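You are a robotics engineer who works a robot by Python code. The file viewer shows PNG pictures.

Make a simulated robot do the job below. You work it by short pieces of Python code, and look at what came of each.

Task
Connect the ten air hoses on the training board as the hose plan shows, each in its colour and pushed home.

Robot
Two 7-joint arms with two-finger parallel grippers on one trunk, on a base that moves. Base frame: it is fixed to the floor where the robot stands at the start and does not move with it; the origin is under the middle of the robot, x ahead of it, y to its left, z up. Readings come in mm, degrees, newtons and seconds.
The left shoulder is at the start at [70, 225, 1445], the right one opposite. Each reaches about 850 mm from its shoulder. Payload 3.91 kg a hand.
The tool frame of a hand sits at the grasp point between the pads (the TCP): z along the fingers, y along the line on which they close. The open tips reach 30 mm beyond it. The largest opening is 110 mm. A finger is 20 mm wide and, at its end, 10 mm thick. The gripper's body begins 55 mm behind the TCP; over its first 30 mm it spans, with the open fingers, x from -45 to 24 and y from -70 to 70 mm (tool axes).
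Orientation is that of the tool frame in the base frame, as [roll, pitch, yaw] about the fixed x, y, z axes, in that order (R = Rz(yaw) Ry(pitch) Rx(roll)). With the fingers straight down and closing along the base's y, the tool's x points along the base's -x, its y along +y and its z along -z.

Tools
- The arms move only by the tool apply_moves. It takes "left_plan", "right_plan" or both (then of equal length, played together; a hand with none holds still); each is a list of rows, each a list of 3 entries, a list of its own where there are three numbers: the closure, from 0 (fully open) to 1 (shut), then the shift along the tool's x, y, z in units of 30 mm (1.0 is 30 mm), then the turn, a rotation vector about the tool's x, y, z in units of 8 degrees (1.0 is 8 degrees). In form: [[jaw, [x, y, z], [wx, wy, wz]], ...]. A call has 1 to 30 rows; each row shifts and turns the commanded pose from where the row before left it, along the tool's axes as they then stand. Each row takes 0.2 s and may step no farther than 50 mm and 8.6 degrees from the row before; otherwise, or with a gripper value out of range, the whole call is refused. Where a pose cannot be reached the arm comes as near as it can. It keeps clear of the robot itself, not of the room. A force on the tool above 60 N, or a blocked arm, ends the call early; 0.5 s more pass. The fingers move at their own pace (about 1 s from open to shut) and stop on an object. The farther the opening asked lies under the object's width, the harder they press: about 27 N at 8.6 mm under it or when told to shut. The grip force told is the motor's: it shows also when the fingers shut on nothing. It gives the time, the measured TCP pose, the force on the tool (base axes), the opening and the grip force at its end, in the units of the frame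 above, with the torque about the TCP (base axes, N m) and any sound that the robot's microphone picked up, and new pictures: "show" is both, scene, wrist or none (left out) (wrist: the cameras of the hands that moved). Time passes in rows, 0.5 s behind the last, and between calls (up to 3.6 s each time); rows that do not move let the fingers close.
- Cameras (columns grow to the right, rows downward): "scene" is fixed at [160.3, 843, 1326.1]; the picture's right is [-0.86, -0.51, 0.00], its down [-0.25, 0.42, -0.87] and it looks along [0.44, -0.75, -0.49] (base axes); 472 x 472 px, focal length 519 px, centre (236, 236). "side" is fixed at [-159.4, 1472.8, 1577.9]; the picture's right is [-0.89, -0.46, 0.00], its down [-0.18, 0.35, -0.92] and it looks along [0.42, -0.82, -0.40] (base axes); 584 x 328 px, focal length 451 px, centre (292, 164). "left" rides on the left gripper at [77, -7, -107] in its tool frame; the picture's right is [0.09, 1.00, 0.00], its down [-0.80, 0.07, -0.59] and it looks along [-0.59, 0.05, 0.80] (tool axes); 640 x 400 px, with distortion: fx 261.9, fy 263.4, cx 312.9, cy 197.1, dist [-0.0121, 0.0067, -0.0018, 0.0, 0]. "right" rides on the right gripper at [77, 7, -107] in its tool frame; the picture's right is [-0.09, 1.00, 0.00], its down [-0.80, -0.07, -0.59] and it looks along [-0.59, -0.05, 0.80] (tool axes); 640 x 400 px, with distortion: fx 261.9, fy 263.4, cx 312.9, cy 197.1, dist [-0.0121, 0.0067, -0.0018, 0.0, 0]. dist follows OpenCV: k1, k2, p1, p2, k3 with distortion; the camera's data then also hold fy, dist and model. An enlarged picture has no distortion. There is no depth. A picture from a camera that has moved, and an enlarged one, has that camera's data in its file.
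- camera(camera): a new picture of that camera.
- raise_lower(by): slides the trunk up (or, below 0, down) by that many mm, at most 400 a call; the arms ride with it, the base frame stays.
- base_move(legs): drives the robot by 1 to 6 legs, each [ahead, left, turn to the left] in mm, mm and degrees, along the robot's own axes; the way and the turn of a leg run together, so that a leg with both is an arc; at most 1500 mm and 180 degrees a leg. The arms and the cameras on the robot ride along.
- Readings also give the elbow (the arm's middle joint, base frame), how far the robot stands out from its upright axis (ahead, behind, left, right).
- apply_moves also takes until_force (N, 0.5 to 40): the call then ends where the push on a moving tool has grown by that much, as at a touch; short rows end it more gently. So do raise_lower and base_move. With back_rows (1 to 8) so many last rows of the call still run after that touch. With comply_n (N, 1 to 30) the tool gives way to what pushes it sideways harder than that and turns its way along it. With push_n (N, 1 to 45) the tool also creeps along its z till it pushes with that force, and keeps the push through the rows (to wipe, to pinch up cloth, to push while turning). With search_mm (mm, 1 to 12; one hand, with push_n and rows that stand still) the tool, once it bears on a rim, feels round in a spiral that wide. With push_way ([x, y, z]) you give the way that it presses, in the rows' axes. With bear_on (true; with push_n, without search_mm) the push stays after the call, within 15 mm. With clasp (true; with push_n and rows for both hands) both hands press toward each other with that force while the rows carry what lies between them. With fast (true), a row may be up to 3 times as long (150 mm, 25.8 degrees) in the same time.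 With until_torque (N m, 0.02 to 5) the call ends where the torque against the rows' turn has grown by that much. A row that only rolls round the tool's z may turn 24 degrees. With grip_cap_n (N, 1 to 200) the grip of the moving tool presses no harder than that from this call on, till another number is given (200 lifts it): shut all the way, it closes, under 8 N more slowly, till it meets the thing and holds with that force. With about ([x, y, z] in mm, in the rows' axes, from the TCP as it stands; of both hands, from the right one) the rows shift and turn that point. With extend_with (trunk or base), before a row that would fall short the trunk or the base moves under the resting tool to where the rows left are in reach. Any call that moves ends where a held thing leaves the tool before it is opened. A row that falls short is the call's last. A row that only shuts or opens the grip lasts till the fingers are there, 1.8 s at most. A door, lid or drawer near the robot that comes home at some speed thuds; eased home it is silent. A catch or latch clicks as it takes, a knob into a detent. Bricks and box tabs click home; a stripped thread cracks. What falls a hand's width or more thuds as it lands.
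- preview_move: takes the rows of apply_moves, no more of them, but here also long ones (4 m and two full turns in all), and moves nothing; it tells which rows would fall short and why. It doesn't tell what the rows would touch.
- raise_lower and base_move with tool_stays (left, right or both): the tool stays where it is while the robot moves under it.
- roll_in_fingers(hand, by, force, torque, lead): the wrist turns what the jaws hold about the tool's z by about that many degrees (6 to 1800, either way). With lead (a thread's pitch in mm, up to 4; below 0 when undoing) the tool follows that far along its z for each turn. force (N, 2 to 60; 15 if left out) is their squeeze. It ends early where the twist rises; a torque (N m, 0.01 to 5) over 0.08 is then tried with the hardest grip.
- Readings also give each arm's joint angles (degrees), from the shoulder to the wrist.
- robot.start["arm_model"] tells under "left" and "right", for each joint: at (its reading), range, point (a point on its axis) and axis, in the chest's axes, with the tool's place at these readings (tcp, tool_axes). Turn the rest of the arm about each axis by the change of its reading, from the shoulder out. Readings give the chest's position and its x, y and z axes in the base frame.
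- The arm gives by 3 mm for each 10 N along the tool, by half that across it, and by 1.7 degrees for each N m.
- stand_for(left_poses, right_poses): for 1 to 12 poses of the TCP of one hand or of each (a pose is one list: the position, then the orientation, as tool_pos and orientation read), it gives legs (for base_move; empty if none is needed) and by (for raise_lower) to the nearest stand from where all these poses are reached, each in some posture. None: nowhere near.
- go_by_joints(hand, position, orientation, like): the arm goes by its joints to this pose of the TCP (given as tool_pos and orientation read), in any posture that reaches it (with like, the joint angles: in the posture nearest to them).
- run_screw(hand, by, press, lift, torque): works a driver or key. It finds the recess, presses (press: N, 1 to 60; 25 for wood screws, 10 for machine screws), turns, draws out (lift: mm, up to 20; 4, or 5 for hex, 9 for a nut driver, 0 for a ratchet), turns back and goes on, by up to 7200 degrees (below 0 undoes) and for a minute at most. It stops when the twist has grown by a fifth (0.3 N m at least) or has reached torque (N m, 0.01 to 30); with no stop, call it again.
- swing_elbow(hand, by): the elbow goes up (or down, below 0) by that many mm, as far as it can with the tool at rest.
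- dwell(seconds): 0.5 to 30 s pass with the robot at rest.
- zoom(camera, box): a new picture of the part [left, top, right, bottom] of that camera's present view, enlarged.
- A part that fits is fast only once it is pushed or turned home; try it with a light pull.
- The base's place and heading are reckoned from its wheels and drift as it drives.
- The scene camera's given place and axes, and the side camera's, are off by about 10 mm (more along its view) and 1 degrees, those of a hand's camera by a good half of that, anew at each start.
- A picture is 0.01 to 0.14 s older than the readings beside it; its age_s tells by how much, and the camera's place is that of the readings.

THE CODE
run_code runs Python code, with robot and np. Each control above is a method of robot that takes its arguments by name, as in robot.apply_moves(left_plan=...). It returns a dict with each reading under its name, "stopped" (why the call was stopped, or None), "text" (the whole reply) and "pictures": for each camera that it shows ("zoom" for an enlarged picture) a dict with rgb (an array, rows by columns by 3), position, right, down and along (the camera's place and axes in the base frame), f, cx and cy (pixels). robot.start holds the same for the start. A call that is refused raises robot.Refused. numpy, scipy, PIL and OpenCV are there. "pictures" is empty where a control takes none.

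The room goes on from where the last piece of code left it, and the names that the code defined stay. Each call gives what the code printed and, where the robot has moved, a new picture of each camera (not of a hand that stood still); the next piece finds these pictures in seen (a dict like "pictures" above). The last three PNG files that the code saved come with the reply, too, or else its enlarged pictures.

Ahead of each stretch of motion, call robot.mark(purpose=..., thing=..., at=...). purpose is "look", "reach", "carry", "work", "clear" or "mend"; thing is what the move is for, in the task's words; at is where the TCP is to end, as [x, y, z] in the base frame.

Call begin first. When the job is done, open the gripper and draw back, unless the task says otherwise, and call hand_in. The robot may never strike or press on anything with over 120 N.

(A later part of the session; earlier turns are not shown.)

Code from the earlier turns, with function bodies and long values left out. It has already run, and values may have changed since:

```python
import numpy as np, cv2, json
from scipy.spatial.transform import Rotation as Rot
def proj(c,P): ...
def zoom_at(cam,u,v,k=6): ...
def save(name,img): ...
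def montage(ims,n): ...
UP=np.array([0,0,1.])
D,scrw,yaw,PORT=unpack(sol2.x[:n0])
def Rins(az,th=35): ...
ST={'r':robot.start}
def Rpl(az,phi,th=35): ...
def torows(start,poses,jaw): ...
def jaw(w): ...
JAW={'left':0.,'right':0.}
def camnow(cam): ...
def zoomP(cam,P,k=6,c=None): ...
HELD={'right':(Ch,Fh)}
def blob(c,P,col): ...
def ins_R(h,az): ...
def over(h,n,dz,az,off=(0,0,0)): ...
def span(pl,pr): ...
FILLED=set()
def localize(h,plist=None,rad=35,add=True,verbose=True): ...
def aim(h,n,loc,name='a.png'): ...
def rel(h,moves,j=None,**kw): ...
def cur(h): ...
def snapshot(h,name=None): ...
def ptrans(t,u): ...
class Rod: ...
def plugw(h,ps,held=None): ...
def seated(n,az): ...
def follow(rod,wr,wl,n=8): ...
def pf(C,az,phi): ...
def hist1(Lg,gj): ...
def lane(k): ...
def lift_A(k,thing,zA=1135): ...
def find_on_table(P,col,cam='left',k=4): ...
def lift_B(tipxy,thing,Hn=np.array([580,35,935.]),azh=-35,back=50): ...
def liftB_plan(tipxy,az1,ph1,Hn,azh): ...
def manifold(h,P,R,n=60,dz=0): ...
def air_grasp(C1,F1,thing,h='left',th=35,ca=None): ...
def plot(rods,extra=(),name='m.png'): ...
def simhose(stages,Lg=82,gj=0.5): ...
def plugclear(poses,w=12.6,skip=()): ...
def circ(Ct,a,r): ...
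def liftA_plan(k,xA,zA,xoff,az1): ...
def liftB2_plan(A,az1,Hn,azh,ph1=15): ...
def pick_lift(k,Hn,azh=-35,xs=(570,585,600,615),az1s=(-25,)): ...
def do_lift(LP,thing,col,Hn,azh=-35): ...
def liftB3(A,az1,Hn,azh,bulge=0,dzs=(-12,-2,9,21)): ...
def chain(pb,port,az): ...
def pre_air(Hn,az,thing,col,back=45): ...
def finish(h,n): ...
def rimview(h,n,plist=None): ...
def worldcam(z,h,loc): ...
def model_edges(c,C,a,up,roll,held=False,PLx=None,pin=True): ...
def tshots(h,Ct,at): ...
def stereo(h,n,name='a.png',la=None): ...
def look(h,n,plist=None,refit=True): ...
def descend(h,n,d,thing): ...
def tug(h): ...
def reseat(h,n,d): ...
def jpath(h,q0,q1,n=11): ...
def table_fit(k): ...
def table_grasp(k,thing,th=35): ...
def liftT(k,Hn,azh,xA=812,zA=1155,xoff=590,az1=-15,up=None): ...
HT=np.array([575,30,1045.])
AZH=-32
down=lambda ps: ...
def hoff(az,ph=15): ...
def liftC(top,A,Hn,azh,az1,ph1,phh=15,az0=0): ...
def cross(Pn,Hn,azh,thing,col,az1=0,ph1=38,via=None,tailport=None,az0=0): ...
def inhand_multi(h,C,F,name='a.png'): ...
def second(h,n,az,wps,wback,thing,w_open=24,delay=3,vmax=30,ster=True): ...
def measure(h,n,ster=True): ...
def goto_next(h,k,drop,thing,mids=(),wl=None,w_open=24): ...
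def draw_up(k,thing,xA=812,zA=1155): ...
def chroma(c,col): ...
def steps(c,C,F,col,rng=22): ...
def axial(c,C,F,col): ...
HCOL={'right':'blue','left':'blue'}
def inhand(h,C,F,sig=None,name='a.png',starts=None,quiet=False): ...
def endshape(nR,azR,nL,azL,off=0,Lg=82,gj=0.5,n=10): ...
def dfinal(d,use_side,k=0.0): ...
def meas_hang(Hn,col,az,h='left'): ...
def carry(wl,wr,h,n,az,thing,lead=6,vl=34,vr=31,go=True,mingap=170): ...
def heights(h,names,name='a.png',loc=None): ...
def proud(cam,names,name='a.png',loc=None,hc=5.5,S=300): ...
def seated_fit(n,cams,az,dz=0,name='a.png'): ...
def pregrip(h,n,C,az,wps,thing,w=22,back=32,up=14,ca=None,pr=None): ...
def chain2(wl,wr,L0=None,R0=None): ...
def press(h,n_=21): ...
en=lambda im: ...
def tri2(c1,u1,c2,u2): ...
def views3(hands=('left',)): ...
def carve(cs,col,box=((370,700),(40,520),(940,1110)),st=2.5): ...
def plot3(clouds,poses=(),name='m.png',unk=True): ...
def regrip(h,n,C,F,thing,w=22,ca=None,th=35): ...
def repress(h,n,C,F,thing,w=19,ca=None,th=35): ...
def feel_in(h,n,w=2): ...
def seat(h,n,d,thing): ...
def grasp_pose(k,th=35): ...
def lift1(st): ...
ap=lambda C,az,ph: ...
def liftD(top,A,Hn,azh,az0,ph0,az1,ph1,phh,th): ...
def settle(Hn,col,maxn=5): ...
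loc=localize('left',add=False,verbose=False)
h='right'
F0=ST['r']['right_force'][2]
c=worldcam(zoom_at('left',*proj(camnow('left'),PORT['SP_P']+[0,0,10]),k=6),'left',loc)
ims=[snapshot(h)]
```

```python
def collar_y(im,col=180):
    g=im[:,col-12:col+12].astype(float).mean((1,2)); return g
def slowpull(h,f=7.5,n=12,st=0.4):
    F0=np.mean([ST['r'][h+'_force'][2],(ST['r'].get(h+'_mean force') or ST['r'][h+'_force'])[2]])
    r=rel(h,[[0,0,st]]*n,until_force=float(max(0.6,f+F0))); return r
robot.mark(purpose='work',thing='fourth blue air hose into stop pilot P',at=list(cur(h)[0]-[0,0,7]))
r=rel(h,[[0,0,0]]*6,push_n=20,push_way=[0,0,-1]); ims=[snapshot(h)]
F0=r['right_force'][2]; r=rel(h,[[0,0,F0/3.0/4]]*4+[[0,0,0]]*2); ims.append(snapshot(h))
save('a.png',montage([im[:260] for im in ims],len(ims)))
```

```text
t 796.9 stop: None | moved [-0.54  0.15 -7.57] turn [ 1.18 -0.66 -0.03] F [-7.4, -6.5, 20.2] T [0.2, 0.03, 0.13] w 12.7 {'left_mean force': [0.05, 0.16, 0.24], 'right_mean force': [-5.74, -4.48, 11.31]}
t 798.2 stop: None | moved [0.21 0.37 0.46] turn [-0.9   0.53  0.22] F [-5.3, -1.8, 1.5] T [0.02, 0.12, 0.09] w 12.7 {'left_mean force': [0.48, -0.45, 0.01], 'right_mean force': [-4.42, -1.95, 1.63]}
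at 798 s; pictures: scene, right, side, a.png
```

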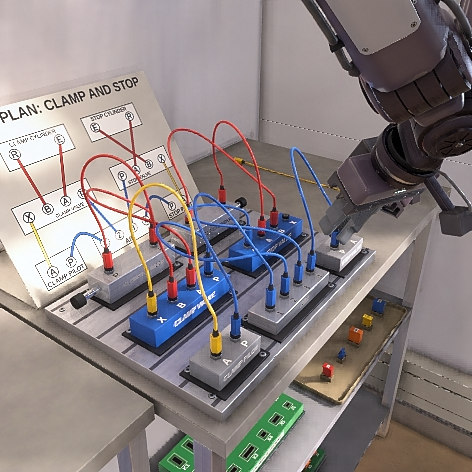

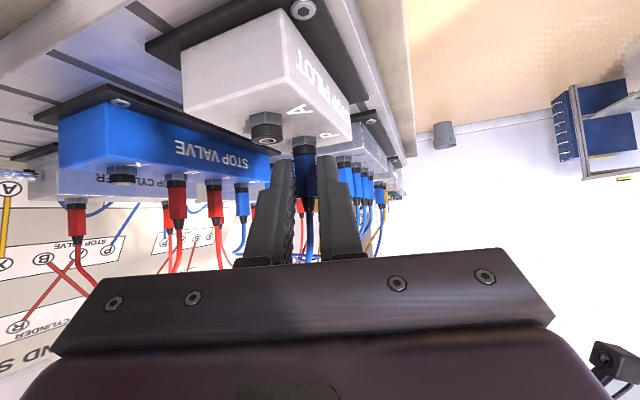

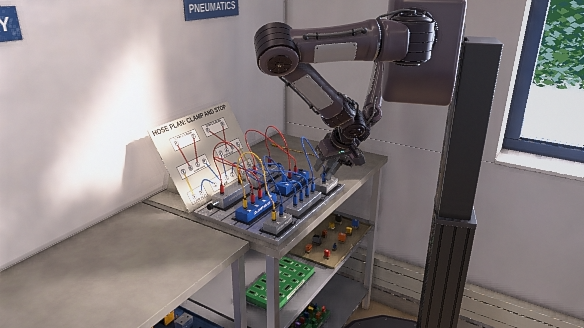

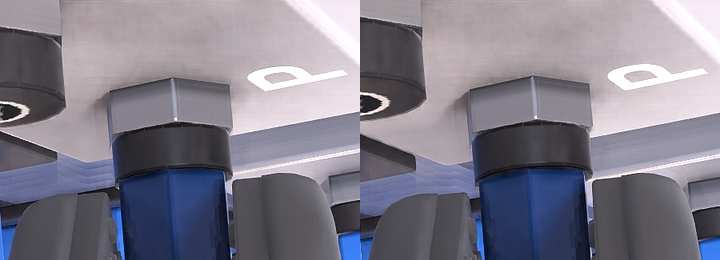

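```python
r=rel(h,[[-0.5,-0.2,0.3]]*2+[[0,0,0.4]]*8,until_force=9); ims.append(snapshot(h)); print(r['text'][-420:])
save('a.png',montage([im[:260] for im in ims],len(ims)))
```

```text
t 800.4 stop: None | moved [-0.49  0.22 -0.16] turn [-0.37  0.04 -0.11] F [-0.3, 2.2, -4.3] T [0.06, 0.06, 0.0] w 12.7 {}
ight_joint angles: [43.3, 63.7, -120.8, 108.1, 23.3, -5.4, 45.2]
right_elbow: [316.6, -248.0, 1326.8]
right joints allow a turn about the tool's z of: [130.0, -220.0]
trunk travel left (down, up): [-938.0, 2.0]
robot x, y, heading: [57.5, 193.4, 11.9]
stands out: [428.0, 265.0, 416.0, 563.0]
chest position: [59.5, 192.6, 1441.9]
chest axes: [[0.9791, 0.2035, -0.0031], [-0.2035, 0.9791, 0.0005], [0.0032, 0.0002, 1.0]]
at 800 s; pictures: scene, side, a.png
```

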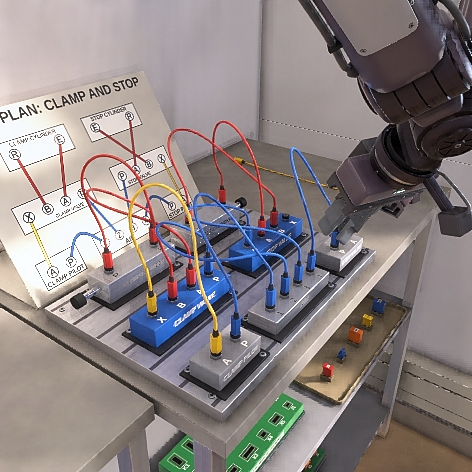

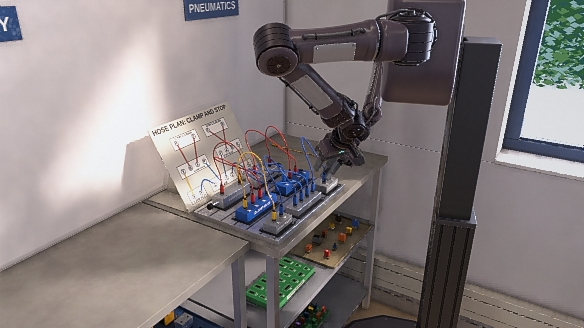

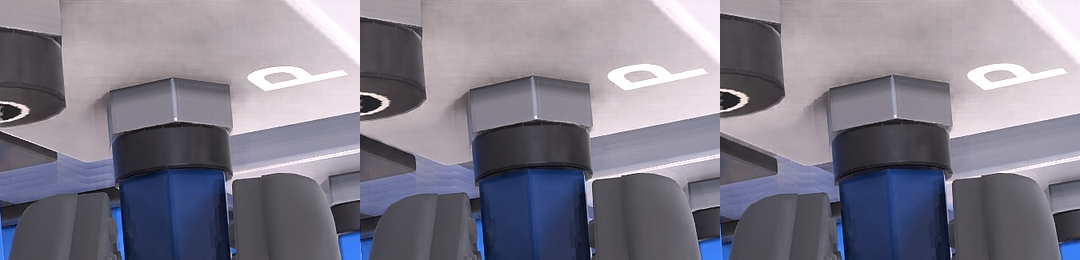

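```python
r=rel(h,[[0,0,0.4]]*6+[[0,0,0]]*2,until_force=3.8); ims.append(snapshot(h))
save('a.png',montage([im[:260] for im in ims[1:]],len(ims)-1))
```

```text
t 801.7 stop: stopped in row 4 (right hand): the force on the tool changed by as much as was asked; the commanded pose now lies on the row's line, as far along as the tool got | moved [ 0.2   0.71 -0.49] turn [ 0.01 -0.18 -0.11] F [0.2, 0.1, -1.5] T [0.02, -0.01, 0.01] w 12.7 {'stopped in row 4 (right hand)': "the force on the tool changed by as much as was asked; the commanded pose now lies on the row's line, as far along as the tool got"}
at 802 s; pictures: scene, side, a.png
```

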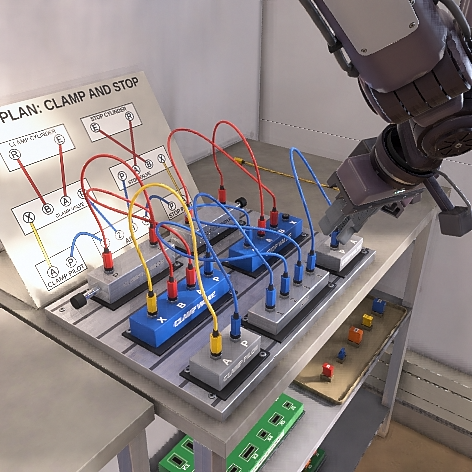

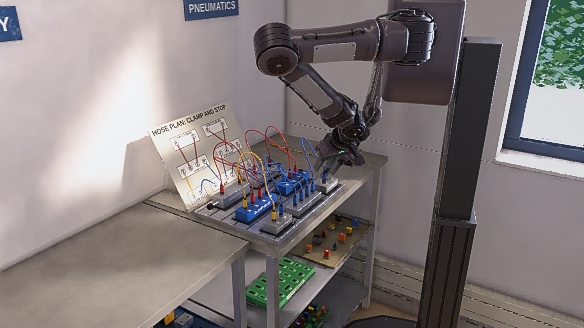

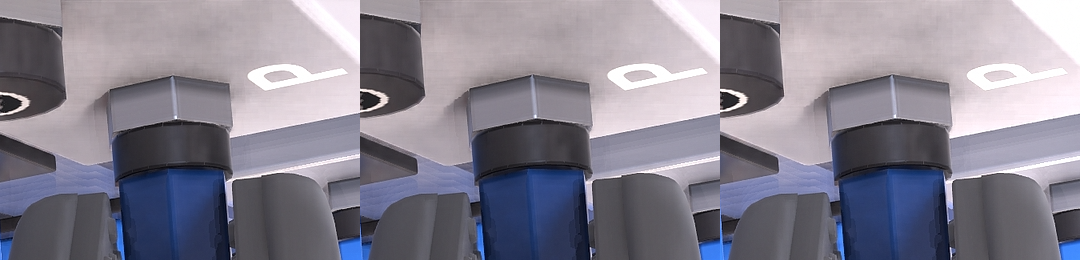

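```python
robot.mark(purpose='work',thing='fourth blue air hose plug in stop pilot P: pull, lift clear',at=list(cur(h)[0]+[0,0,18]))
z0=cur(h)[0].copy(); r=rel(h,[[0,0,0.8]]*3+[[0,0,0.45]]*12,until_force=9.7); ims=[ims[-1],snapshot(h)]
save('a.png',montage([im[:260] for im in ims],len(ims)))
```

```text
t 803.4 stop: stopped in row 6 (right hand): the force on the tool changed by as much as was asked; the commanded pose now lies on the row's line, as far along as the tool got | moved [-0.07 -0.06  0.11] turn [ 0.   -0.05 -0.05] F [-0.2, 1.1, -1.1] T [0.03, 0.01, 0.02] w 12.7 {'stopped in row 6 (right hand)': "the force on the tool changed by as much as was asked; the commanded pose now lies on the row's line, as far along as the tool got"}
at 803 s; pictures: scene, side, a.png
```

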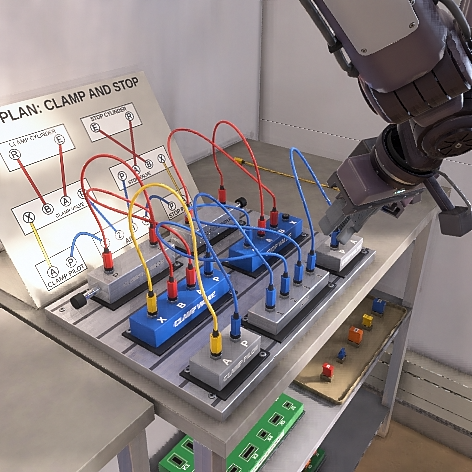

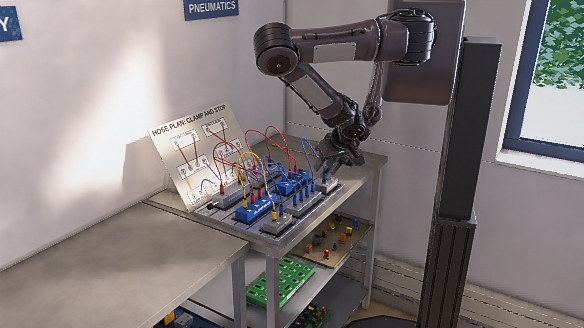

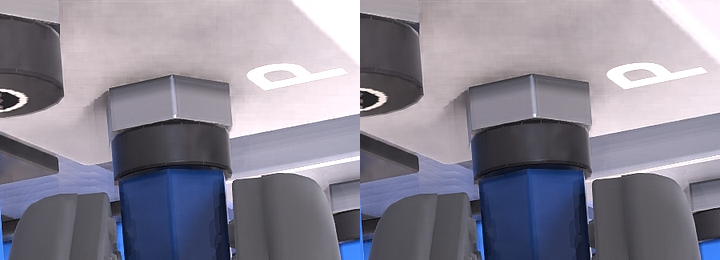

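```python
r=rel(h,[[0,0,1.0]]*3+[[0,0,0.4]]*12,until_force=14); ims.append(snapshot(h))
save('a.png',montage([im[:260] for im in ims],len(ims)))
```

```text
t 806.6 stop: None | moved [-0.63 -0.39  8.1 ] turn [0.06 0.05 0.05] F [1.3, 3.9, -2.7] T [0.08, -0.01, 0.01] w 12.7 {}
at 807 s; pictures: scene, right, side, a.png
```

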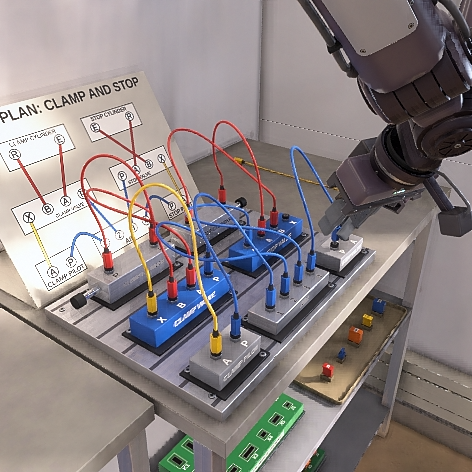

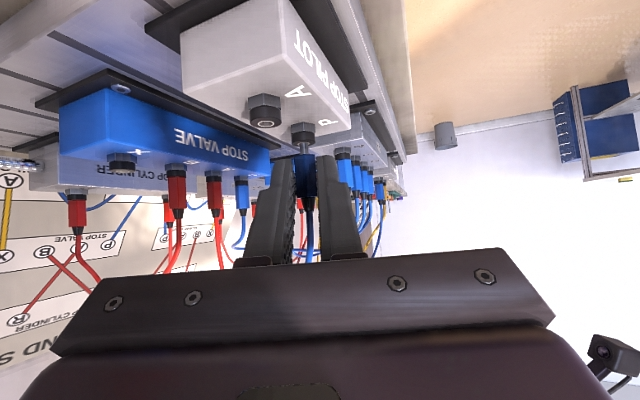

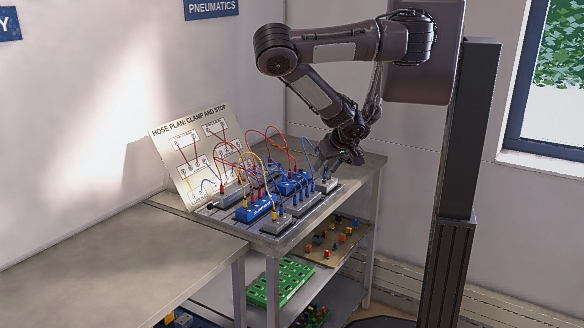

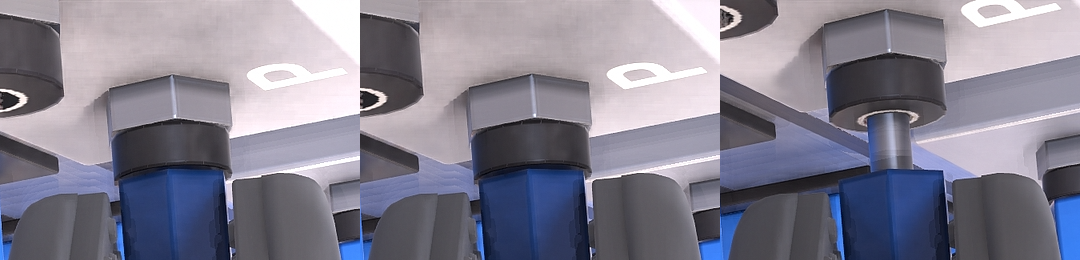

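```python
r=rel(h,[[0.15,0.45,2.5],[0.1,0.45,4],[0,0,3.5],[0,0,1.5]]); 
a_=HELD[h][1][:,0]; inhand(h,np.array([-8.6,0,23.5])+8.5*a_,HELD[h][1],name='m.png'); d=measure(h,'SP_P')
```

```text
t 807.8 stop: None | moved [-0.4  -1.27 12.43] turn [-0.1   0.07  0.08] F [-0.4, 0.4, -0.8] T [-0.01, 0.0, -0.05] w 12.7 {'heard': 'pop'}
right in hand [-2.84 -0.03 29.27] angle 49.7 side 0.0 tip [16.99 -0.01 46.08] contrast [52, 26] corner h -5.2
right in hand [-2.74 -0.02 29.14] angle 49.7 side 0.1 tip [17.09  0.   45.95] contrast [50, 26] corner h -5.4
loc right ['SV_X', 'SP_A', 'SP_P'] corr [-1.02 -1.32 -1.12  0.03  0.1  -0.08] res [0.2 0.1 0.3] sd [0.27 0.42 0.24]
tip->port (base) [ 0.51  0.29 -5.8 ] plug axis [-0.01 -0.01 -1.  ]
loc left ['SP_A', 'SP_P'] corr [-0.45  0.05 -0.59  0.02  0.05 -0.  ] res [0.2 0.3] sd [0.87 0.86 0.9 ]
side view shift (np.int64(17), np.float64(-0.4395789975976804), np.float64(-0.03954704257397229)) along [ 0.77  0.64 -0.01]
at 808 s; pictures: scene, right, side, m.png, b.png, a.png
```

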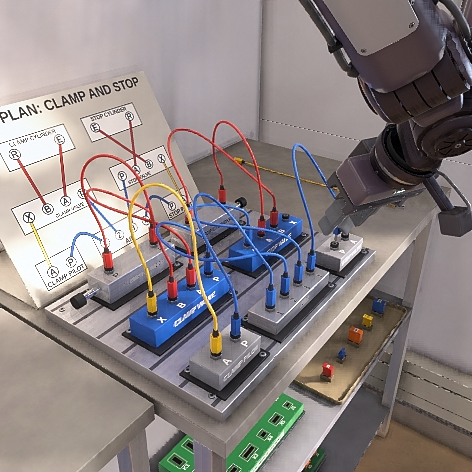

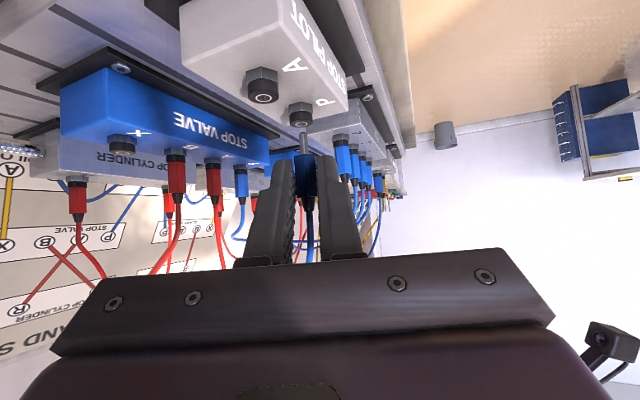

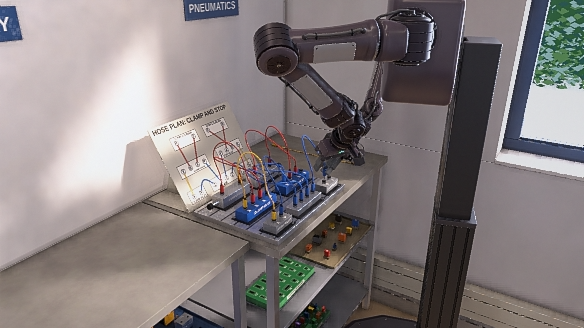

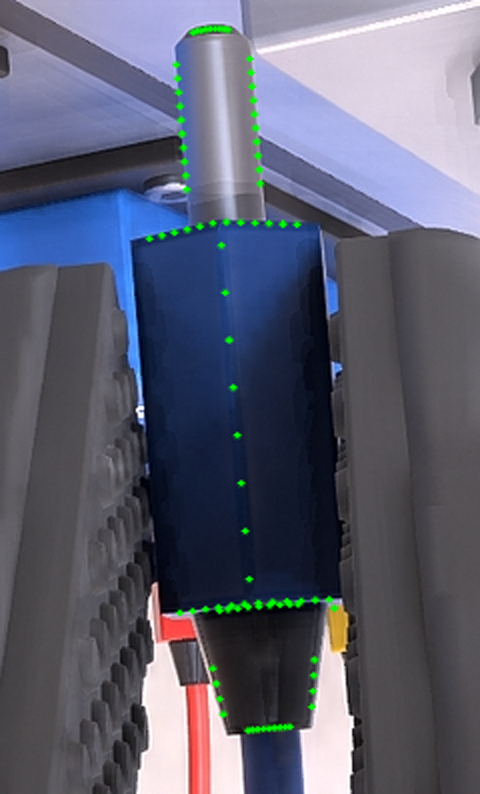

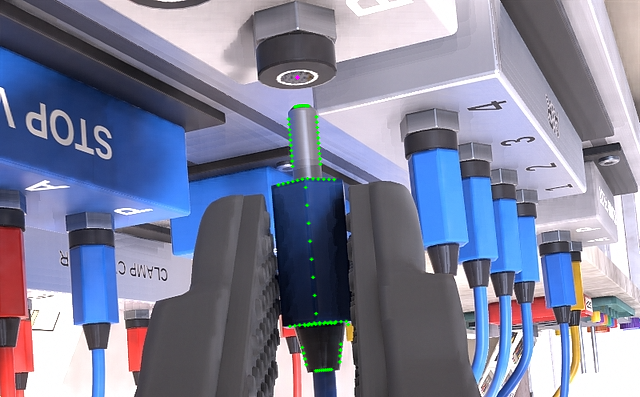

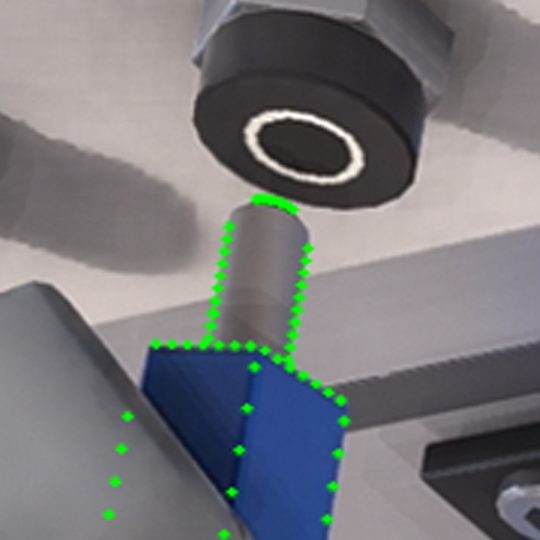

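```python
def tug(h,f=6.5):
    F0=ST['r'][h+'_force'][2]; k=max(1,int(np.ceil(F0/3.4/1.3)))
    r=rel(h,[[0,0,max(F0,0.5)/3.4/k]]*k+[[0,0,0.5]]*14,until_force=float(max(F0,0)+f)); r['_tug']=bool(r['stopped']); return r
dd=dfinal(d,True,0.4); print(dd)
seat('right','SP_P',dd,'fourth blue air hose into stop pilot P')
```

```text
side view says 0.5
[ 0.73  0.7  -5.95]
t 809.4 stop stopped in row 5 ( depth ~1.5 F [-0.4, 0.4, -0.1]
in the mouth
t 812.4 stop: stopped in row 3 (right hand): it sank and bears again, or is held from two sides; the commanded pose is now the measured one | moved [ -0.33  -2.92 -14.69] turn [ 2.55 -0.48  0.17] F [-0.5, -0.2, 3.0] T [0.0, 0.04, 0.04] w 12.7 {'left_mean force': [-0.04, -0.06, 0.23], 'right_mean force': [-1.44, -1.49, 7.71], 'the right tool went since the first touch': [-0.7, -1.4, -13.2], 'heard': 'snap', 'stopped in row 3 (right hand)': 'it sank and bears again, or is held from two sides; the commanded pose is now the measured one'}
t 814.2 stop: stopped in row 7 (right hand): the force on the tool changed by as much as was asked; the commanded pose now lies on the row's line, as far along as the tool got | moved [-0.39 -0.26  1.29] turn [-0.17 -0.12  0.08] F [-2.5, -1.3, 0.0] T [-0.04, 0.05, 0.03] w 12.7 {'stopped in row 7 (right hand)': "the force on the tool changed by as much as was asked; the commanded pose now lies on the row's line, as far along as the tool got"}
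SEATED SP_P
at 814 s; pictures: scene, right, side, a.png
```

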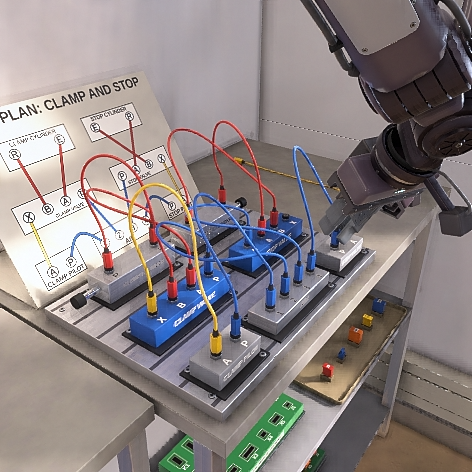

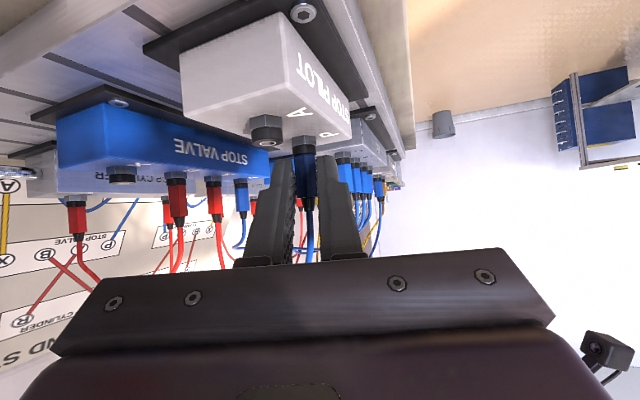

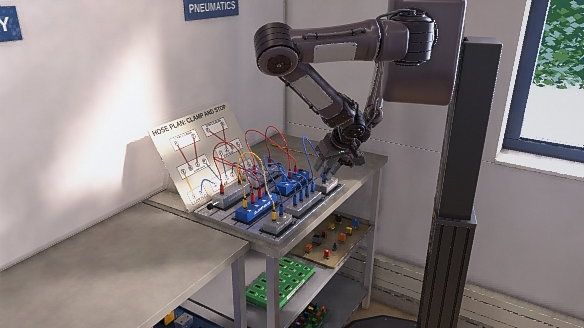

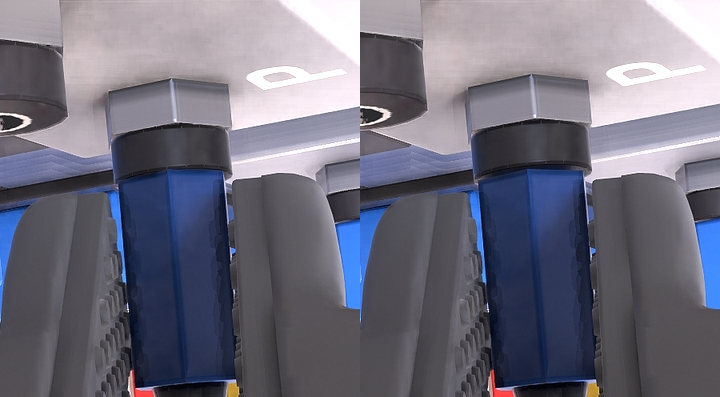

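```python
def upright_press(h,n_=17):
    p,R=cur(h); a_=HELD[h][1][:,0]; ax=R@a_; rv=np.cross(ax,-UP); piv=p+R@(HELD[h][0]+18*a_); print('lean %.1f'%np.degrees(np.linalg.norm(rv)))
    ps=[]
    for s in(0.5,1.0):
        Rs=Rot.from_rotvec(rv*s).as_matrix(); ps.append((piv+Rs@(p-piv),Rs@R))
    rows=torows((p,R),ps,JAW[h]); r=robot.apply_moves(**{h+'_plan':rows}); ST['r']=r; print(r[h+'_force'])
    r=rel(h,[[0,0,0]]*3,push_n=n_,push_way=[0,0,-1]); a=snapshot(h); F0=r[h+'_force'][2]; rel(h,[[0,0,F0/3.6/3]]*3); save('a.png',montage([a[:260],snapshot(h)[:260]],2))
upright_press('right')
c=worldcam(zoom_at('left',*proj(camnow('left'),PORT['SP_P']+[0,0,10]),k=6),'left',loc); save('b.png',cv2.resize(c['rgb'][:,120:520],None,fx=1.6,fy=1.6,interpolation=cv2.INTER_CUBIC))
```

```text
lean 1.9
[-1.4, -2.5, 0.9]
t 815.7 stop: None | moved [-0.48  0.18 -1.43] turn [ 0.61 -0.36  0.09] F [-3.7, -7.7, 17.3] T [0.14, -0.05, 0.03] w 12.7 {'left_mean force': [-0.25, -0.33, 0.32], 'right_mean force': [-3.06, -4.03, 11.69]}
t 816.6 stop: None | moved [-0.28  0.59  0.41] turn [-0.19  0.24 -0.02] F [-2.5, -3.5, 6.0] T [0.06, -0.02, 0.05] w 12.7 {}
at 817 s; pictures: scene, side, a.png, b.png
```

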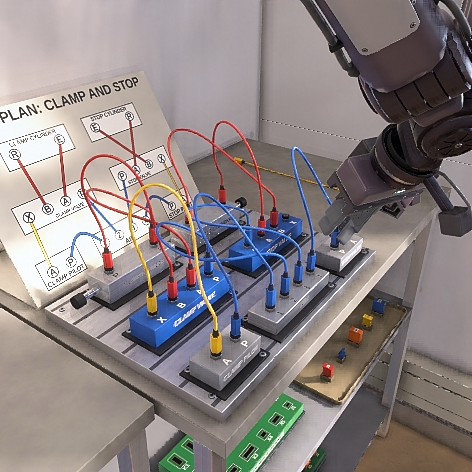

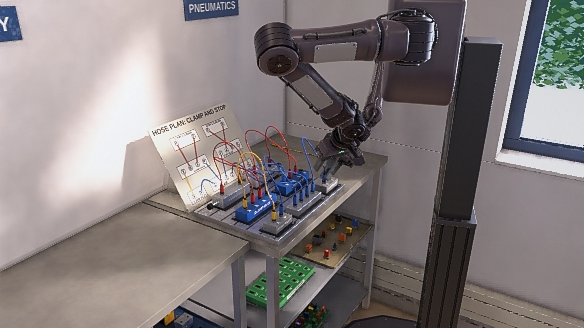

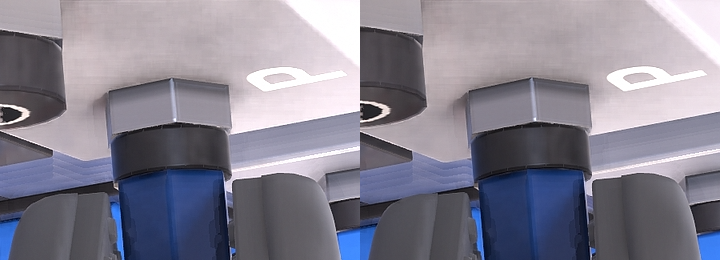

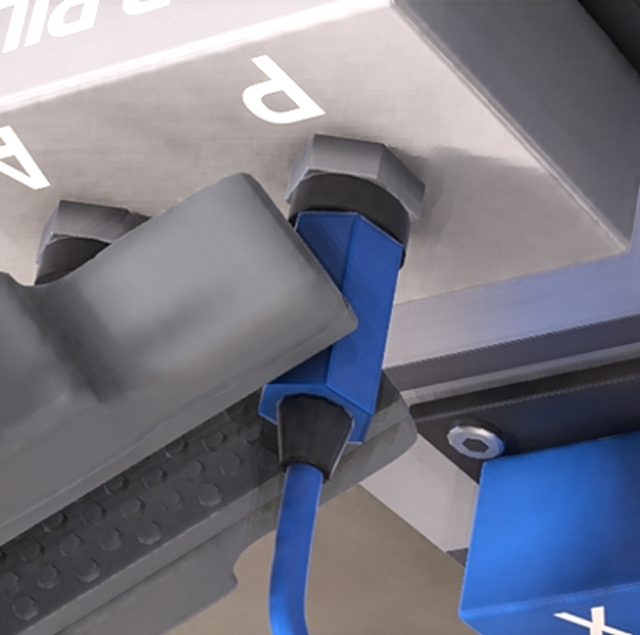

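```python
g=goto_next('right',6,110,'second yellow air hose',mids=[(np.array([420,-10,1020.]),Rpl(258,85)),(np.array([560,-120,1060.]),Rpl(292,52)),(np.array([700,-195,1040.]),Rpl(338,15))],wl=[(np.array([350,275,1150.]),Rins(146)),(np.array([435,235,1250.]),Rins(143))],w_open=22)
print(g)
if g: Cf,Ff=table_fit((6,'f')); o1=proud('scene',['SP_P','A4','A1','CP_P'],'a.png')
```

```text
L 25 rows; clearance {'table': (170, 0), 'board': (155, 0), 'blocks': (134, 6), 'plan': (414, 0), 'wallR': (609, 24), 'wallB': (455, 24)}
R 25 rows; clearance {'table': (60, 0), 'board': (44, 0), 'blocks': (14, 0), 'plan': (211, 20), 'wallR': (173, 24), 'wallB': (110, 24)}
(np.float64(29.4), 'SP_P', 0) (np.float64(102.1), 'A2', 0) gap 216
t 823.4 stopped: None
  left [435.4, 233.2, 1251.0] [-179.9, 34.7, 143.3] F [-0.5, 0.6, 0.0] w 39.2 gf 0.2 q [98.5, 30.2, -89.7, 131.8, -67.2, -19.5, 141.0] elb [314.3, 611.2, 1483.3]
  right [747.0, -220.1, 1025.9] [178.8, -54.8, -4.6] F [0.0, 0.0, 0.2] w 25.8 gf 0.1 q [71.2, 68.7, -119.2, 74.6, 7.4, -19.5, -70.4] elb [339.2, -258.4, 1393.4]
  chest [61.3, 191.9, 1441.8] base [57.5, 193.4, 11.9] {"left joints allow a turn about the tool's z of": [330.0, -30.0], "right joints allow a turn about the tool's z of": [360.0, -110.0]}
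t 825.2 stopped: None
  left [436.1, 233.7, 1142.3] [180.0, 34.8, 143.3] F [0.3, 0.9, 0.2] w 39.2 gf 0.0 q [98.4, 30.4, -90.2, 131.8, -66.8, -19.8, 140.8] elb [309.9, 613.7, 1371.6]
  right [746.8, -220.4, 918.0] [178.8, -54.9, -4.7] F [0.4, 0.4, 0.2] w 25.8 gf 0.1 q [71.2, 68.4, -119.4, 74.2, 7.5, -19.4, -70.2] elb [339.6, -257.0, 1284.1]
  chest [61.3, 190.0, 1334.6] base [57.5, 193.4, 11.9] {}
True
(6, 'f') was [ 787.86 -222.93  845.3 ] -5.5 now [ 787.51 -223.1   845.3 ] -5.2 rms 0.83
edge fit [ 787.14 -223.1   845.93] [ 1.   -0.09 -0.  ] {'n': 103, 'inl': 0.81, 'med': 0.35, 'sd': array([0.3 , 0.06, 0.7 , 1.23, 0.35, 0.19])} [np.float64(845.9), np.float64(845.9), np.float64(845.9)]
SP_P  boot-collar 36.90 body-collar 5.18  (zt 31.65 zm -0.07 zb -5.25 y0 -0.1 q 91 86 52)
A4    boot-collar 36.97 body-collar 5.43  (zt 31.78 zm 0.24 zb -5.19 y0 0.4 q 79 78 60)
A1    boot-collar 37.31 body-collar 5.35  (zt 32.14 zm 0.18 zb -5.16 y0 -0.2 q 86 86 64)
CP_P  boot-collar 37.36 body-collar 5.77  (zt 32.24 zm 0.65 zb -5.12 y0 0.4 q 80 70 50)
at 825 s; pictures: scene, right, left, side, b.png, a.png
```

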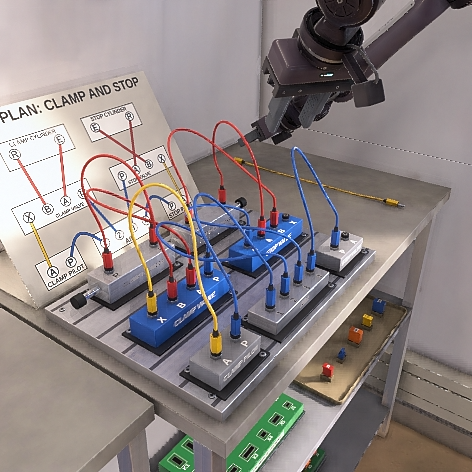

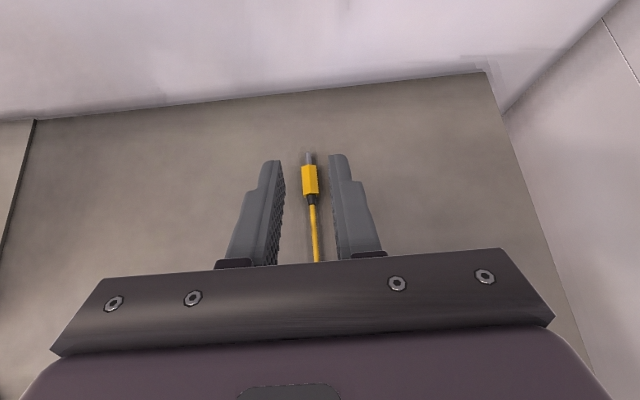

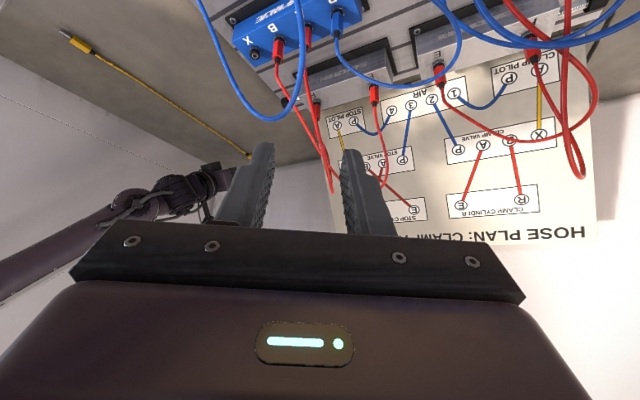

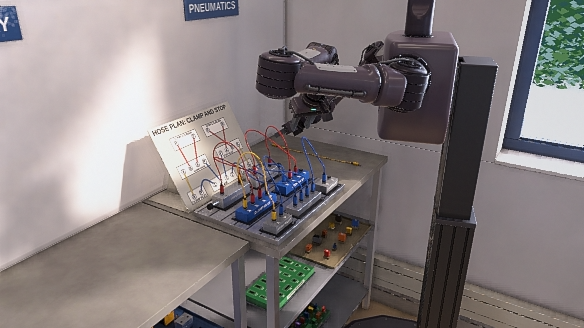

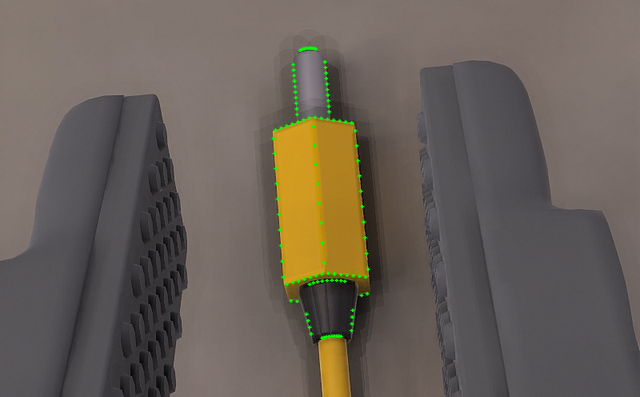

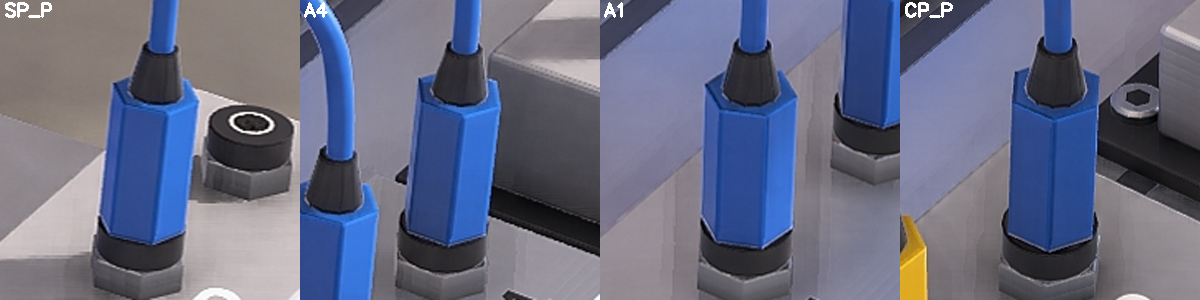

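```python
HCOL.update(right='yellow',left='yellow')
table_grasp((6,'f'),'second yellow air hose')
```

```text
(6, 'f') was [ 787.14 -223.1   845.93] -5.0 now [ 787.49 -223.1   845.3 ] -5.2 rms 0.85
edge fit [ 787.14 -223.09  845.95] [ 1.   -0.09 -0.  ] {'n': 103, 'inl': 0.81, 'med': 0.36, 'sd': array([0.3 , 0.06, 0.7 , 1.16, 0.35, 0.19])} [np.float64(846.0), np.float64(846.0), np.float64(846.0)]
height 845.4537284665423 845.6449235032526
 7 rows; clearance {'table': (2, 6), 'board': (173, 6), 'blocks': (229, 0), 'plan': (192, 5), 'wallR': (173, 3), 'wallB': (89, 6)}
t 828.1 stopped: None
  left [435.5, 234.5, 1140.7] [-179.9, 34.7, 143.3] F [-0.4, -0.4, 0.5] w 39.2 gf 0.1 q [98.4, 30.3, -90.2, 131.8, -66.7, -19.8, 140.8] elb [309.9, 613.7, 1371.6]
  right [768.7, -221.1, 866.4] [-179.8, -55.0, -5.1] F [-0.6, 0.0, 0.1] w 12.8 gf 27.7 q [62.3, 57.1, -118.3, 56.9, 12.0, -13.9, -64.5] elb [367.7, -217.6, 1246.2]
  chest [60.7, 191.4, 1334.4] base [57.5, 193.4, 11.9] {"right joints allow a turn about the tool's z of": [360.0, -120.0]}
right in hand [-6.99 -0.04 27.5 ] angle 35.0 side -0.3 tip [ 7.91 -0.16 48.81] contrast [123, 45] corner h -3.9
world [ 787.59 -222.35  845.55] corner h -3.9 a 0.3
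at 828 s; pictures: scene, right, side, b.png, a.png
```

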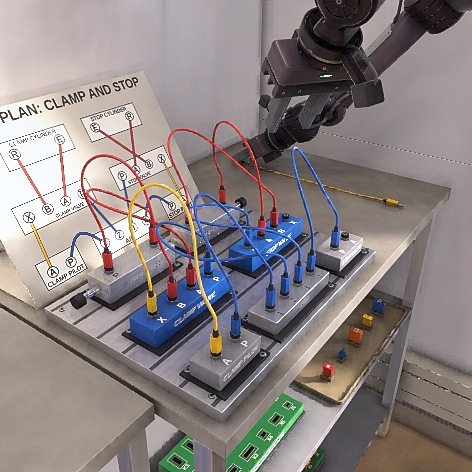

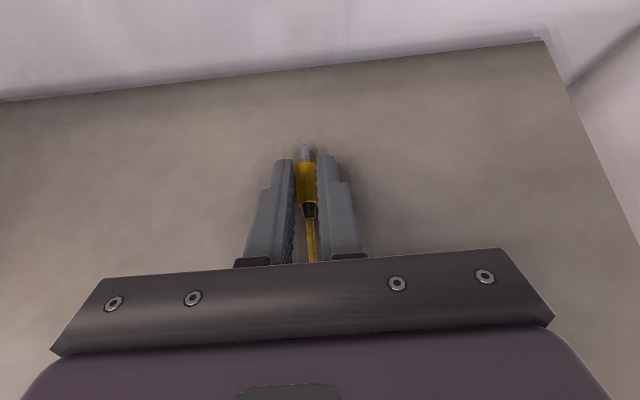

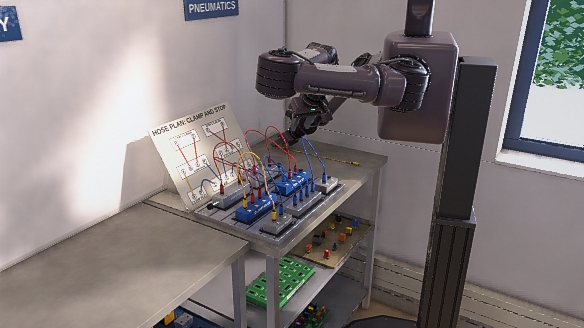

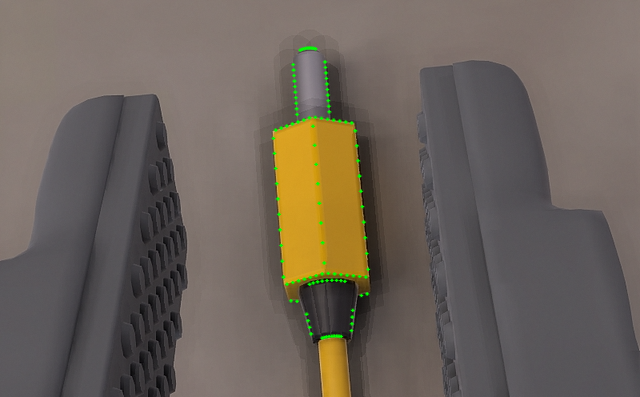

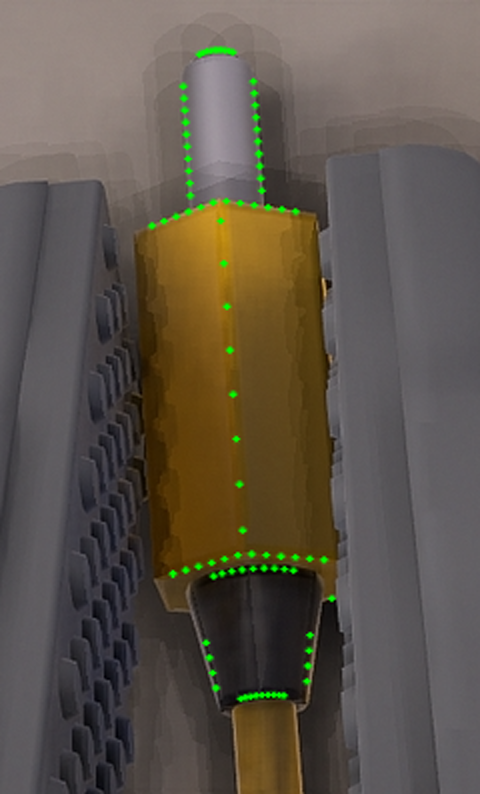

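```python
cS=camnow('scene'); cL=camnow('left'); cD=camnow('side')
print('B4 apex',tri2(cS,(296,148.5),cD,(304,140.5)),tri2(cS,(296,148.5),cL,(270,118)))
Pn=draw_up(6,'second yellow air hose')
```

```text
B4 apex (array([ 438.56,  210.45, 1073.76]), np.float64(10.791735197352986)) (array([ 452.09,  182.79, 1068.56]), np.float64(0.8083074076327742))
 8 rows; clearance {'table': (15, 0), 'board': (174, 0), 'blocks': (230, 0), 'plan': (191, 0), 'wallR': (174, 7), 'wallB': (64, 7)}
t 832.5 stopped: None
  left [435.7, 234.3, 1251.4] [-179.9, 34.7, 143.3] F [0.6, 0.3, -0.2] w 39.2 gf 0.1 q [99.3, 30.4, -90.2, 132.0, -66.7, -19.0, 141.3] elb [312.7, 616.0, 1484.9]
  right [796.0, -222.8, 1173.9] [180.0, -52.3, -5.2] F [0.4, -0.7, -0.3] w 12.8 gf 27.4 q [94.1, 75.0, -114.7, 79.7, -20.4, -14.4, -72.4] elb [320.7, -270.9, 1439.9]
  chest [62.2, 190.2, 1441.6] base [57.5, 193.4, 11.9] {}
plug at [ 630.59 -194.68  848.  ]
at 833 s; pictures: scene, right, left, side, a.png
```

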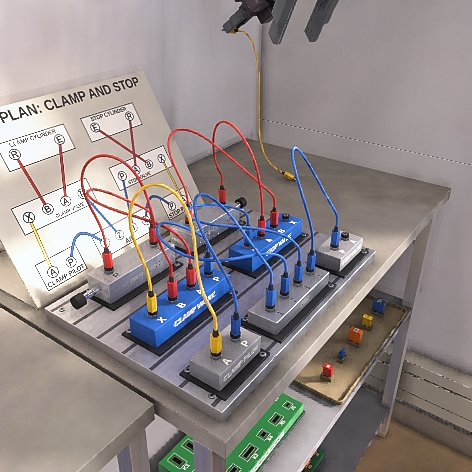

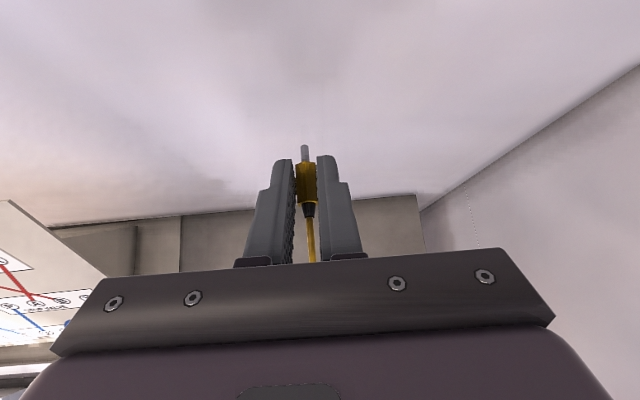

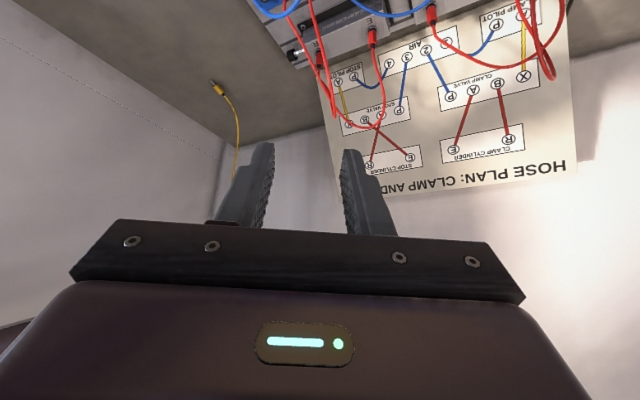

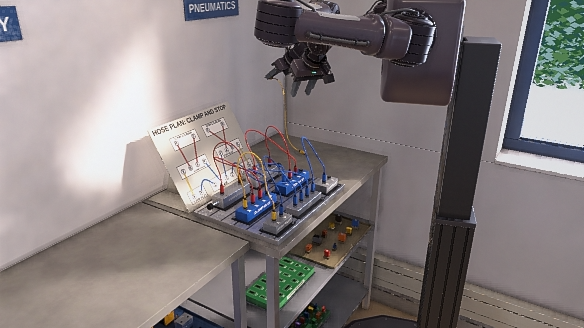

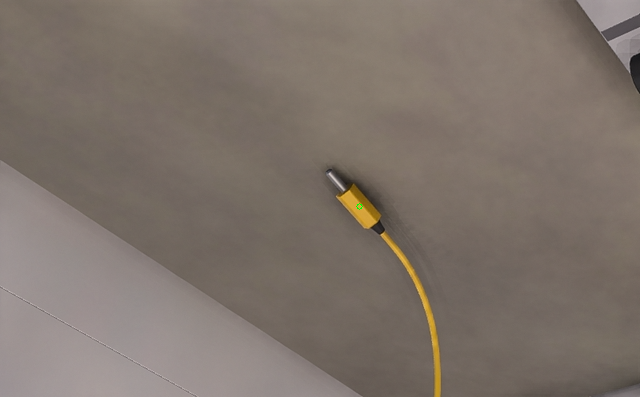

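```python
HG=cross(Pn,HT,AZH,'second yellow air hose','yellow',az1=0,ph1=38,tailport=('SC_R',255),az0=-5.2,via=[(np.array([470,105,1135.]),Rins(148))]); print(HG)
if HG: zs=zoomP('scene',HG[0],k=6); print(blob(zs,HG[0],'yellow'),proj(zs,HG[0]))
```

```text
R 22 rows; clearance {'table': (311, 0), 'board': (369, 0), 'blocks': (373, 0), 'plan': (239, 0), 'wallR': (175, 0), 'wallB': (72, 0)}
L 22 rows; clearance {'table': (199, 21), 'board': (183, 21), 'blocks': (150, 21), 'plan': (252, 21), 'wallR': (445, 21), 'wallB': (362, 21)}
chain: every row is in reach
t 838.4 stopped: None
  left [519.3, 64.5, 1070.3] [-179.8, 35.3, 148.1] F [-0.5, 0.0, -0.8] w 39.2 gf 0.0 q [80.2, -8.6, -109.5, 83.7, -44.1, -32.7, 129.2] elb [377.2, 424.4, 1386.7]
  right [619.6, 2.9, 1433.2] [-180.0, -39.8, -31.7] F [-1.0, -0.4, -0.2] w 12.8 gf 27.0 q [155.7, 35.5, -134.0, 111.4, -84.2, 7.3, 10.5] elb [317.5, -147.4, 1667.5]
  chest [62.8, 192.6, 1442.9] base [57.5, 193.4, 11.9] {"left joints allow a turn about the tool's z of": [70.0, -140.0], "right joints allow a turn about the tool's z of": [160.0, -180.0]}
track (mm) [[6.4, 10.2], [-8.4, -13.5], [9.8, 11.3], [-7.8, -7.9]]
track (mm) [[-0.0, -0.0], [-0.0, -0.0], [-0.0, 0.0], [0.0, 0.0]]
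hang [ 574.82   25.7  1050.96] [ 0. -0. -1.] edge az 152.4 {'n': 112, 'inl': 0.69, 'med': 0.49, 'sd': array([0.06, 0.06, 0.09, 0.94, 0.25, 0.22])} [137, 133]
(array([ 574.82,   25.7 , 1050.96]), array([[ 0.  , -0.46, -0.89],
       [-0.  , -0.89,  0.46],
       [-1.  ,  0.  , -0.  ]]))
[226.45 235.69] [236.17 235.9 ]
at 870 s; pictures: scene, right, left, side, b.png
```

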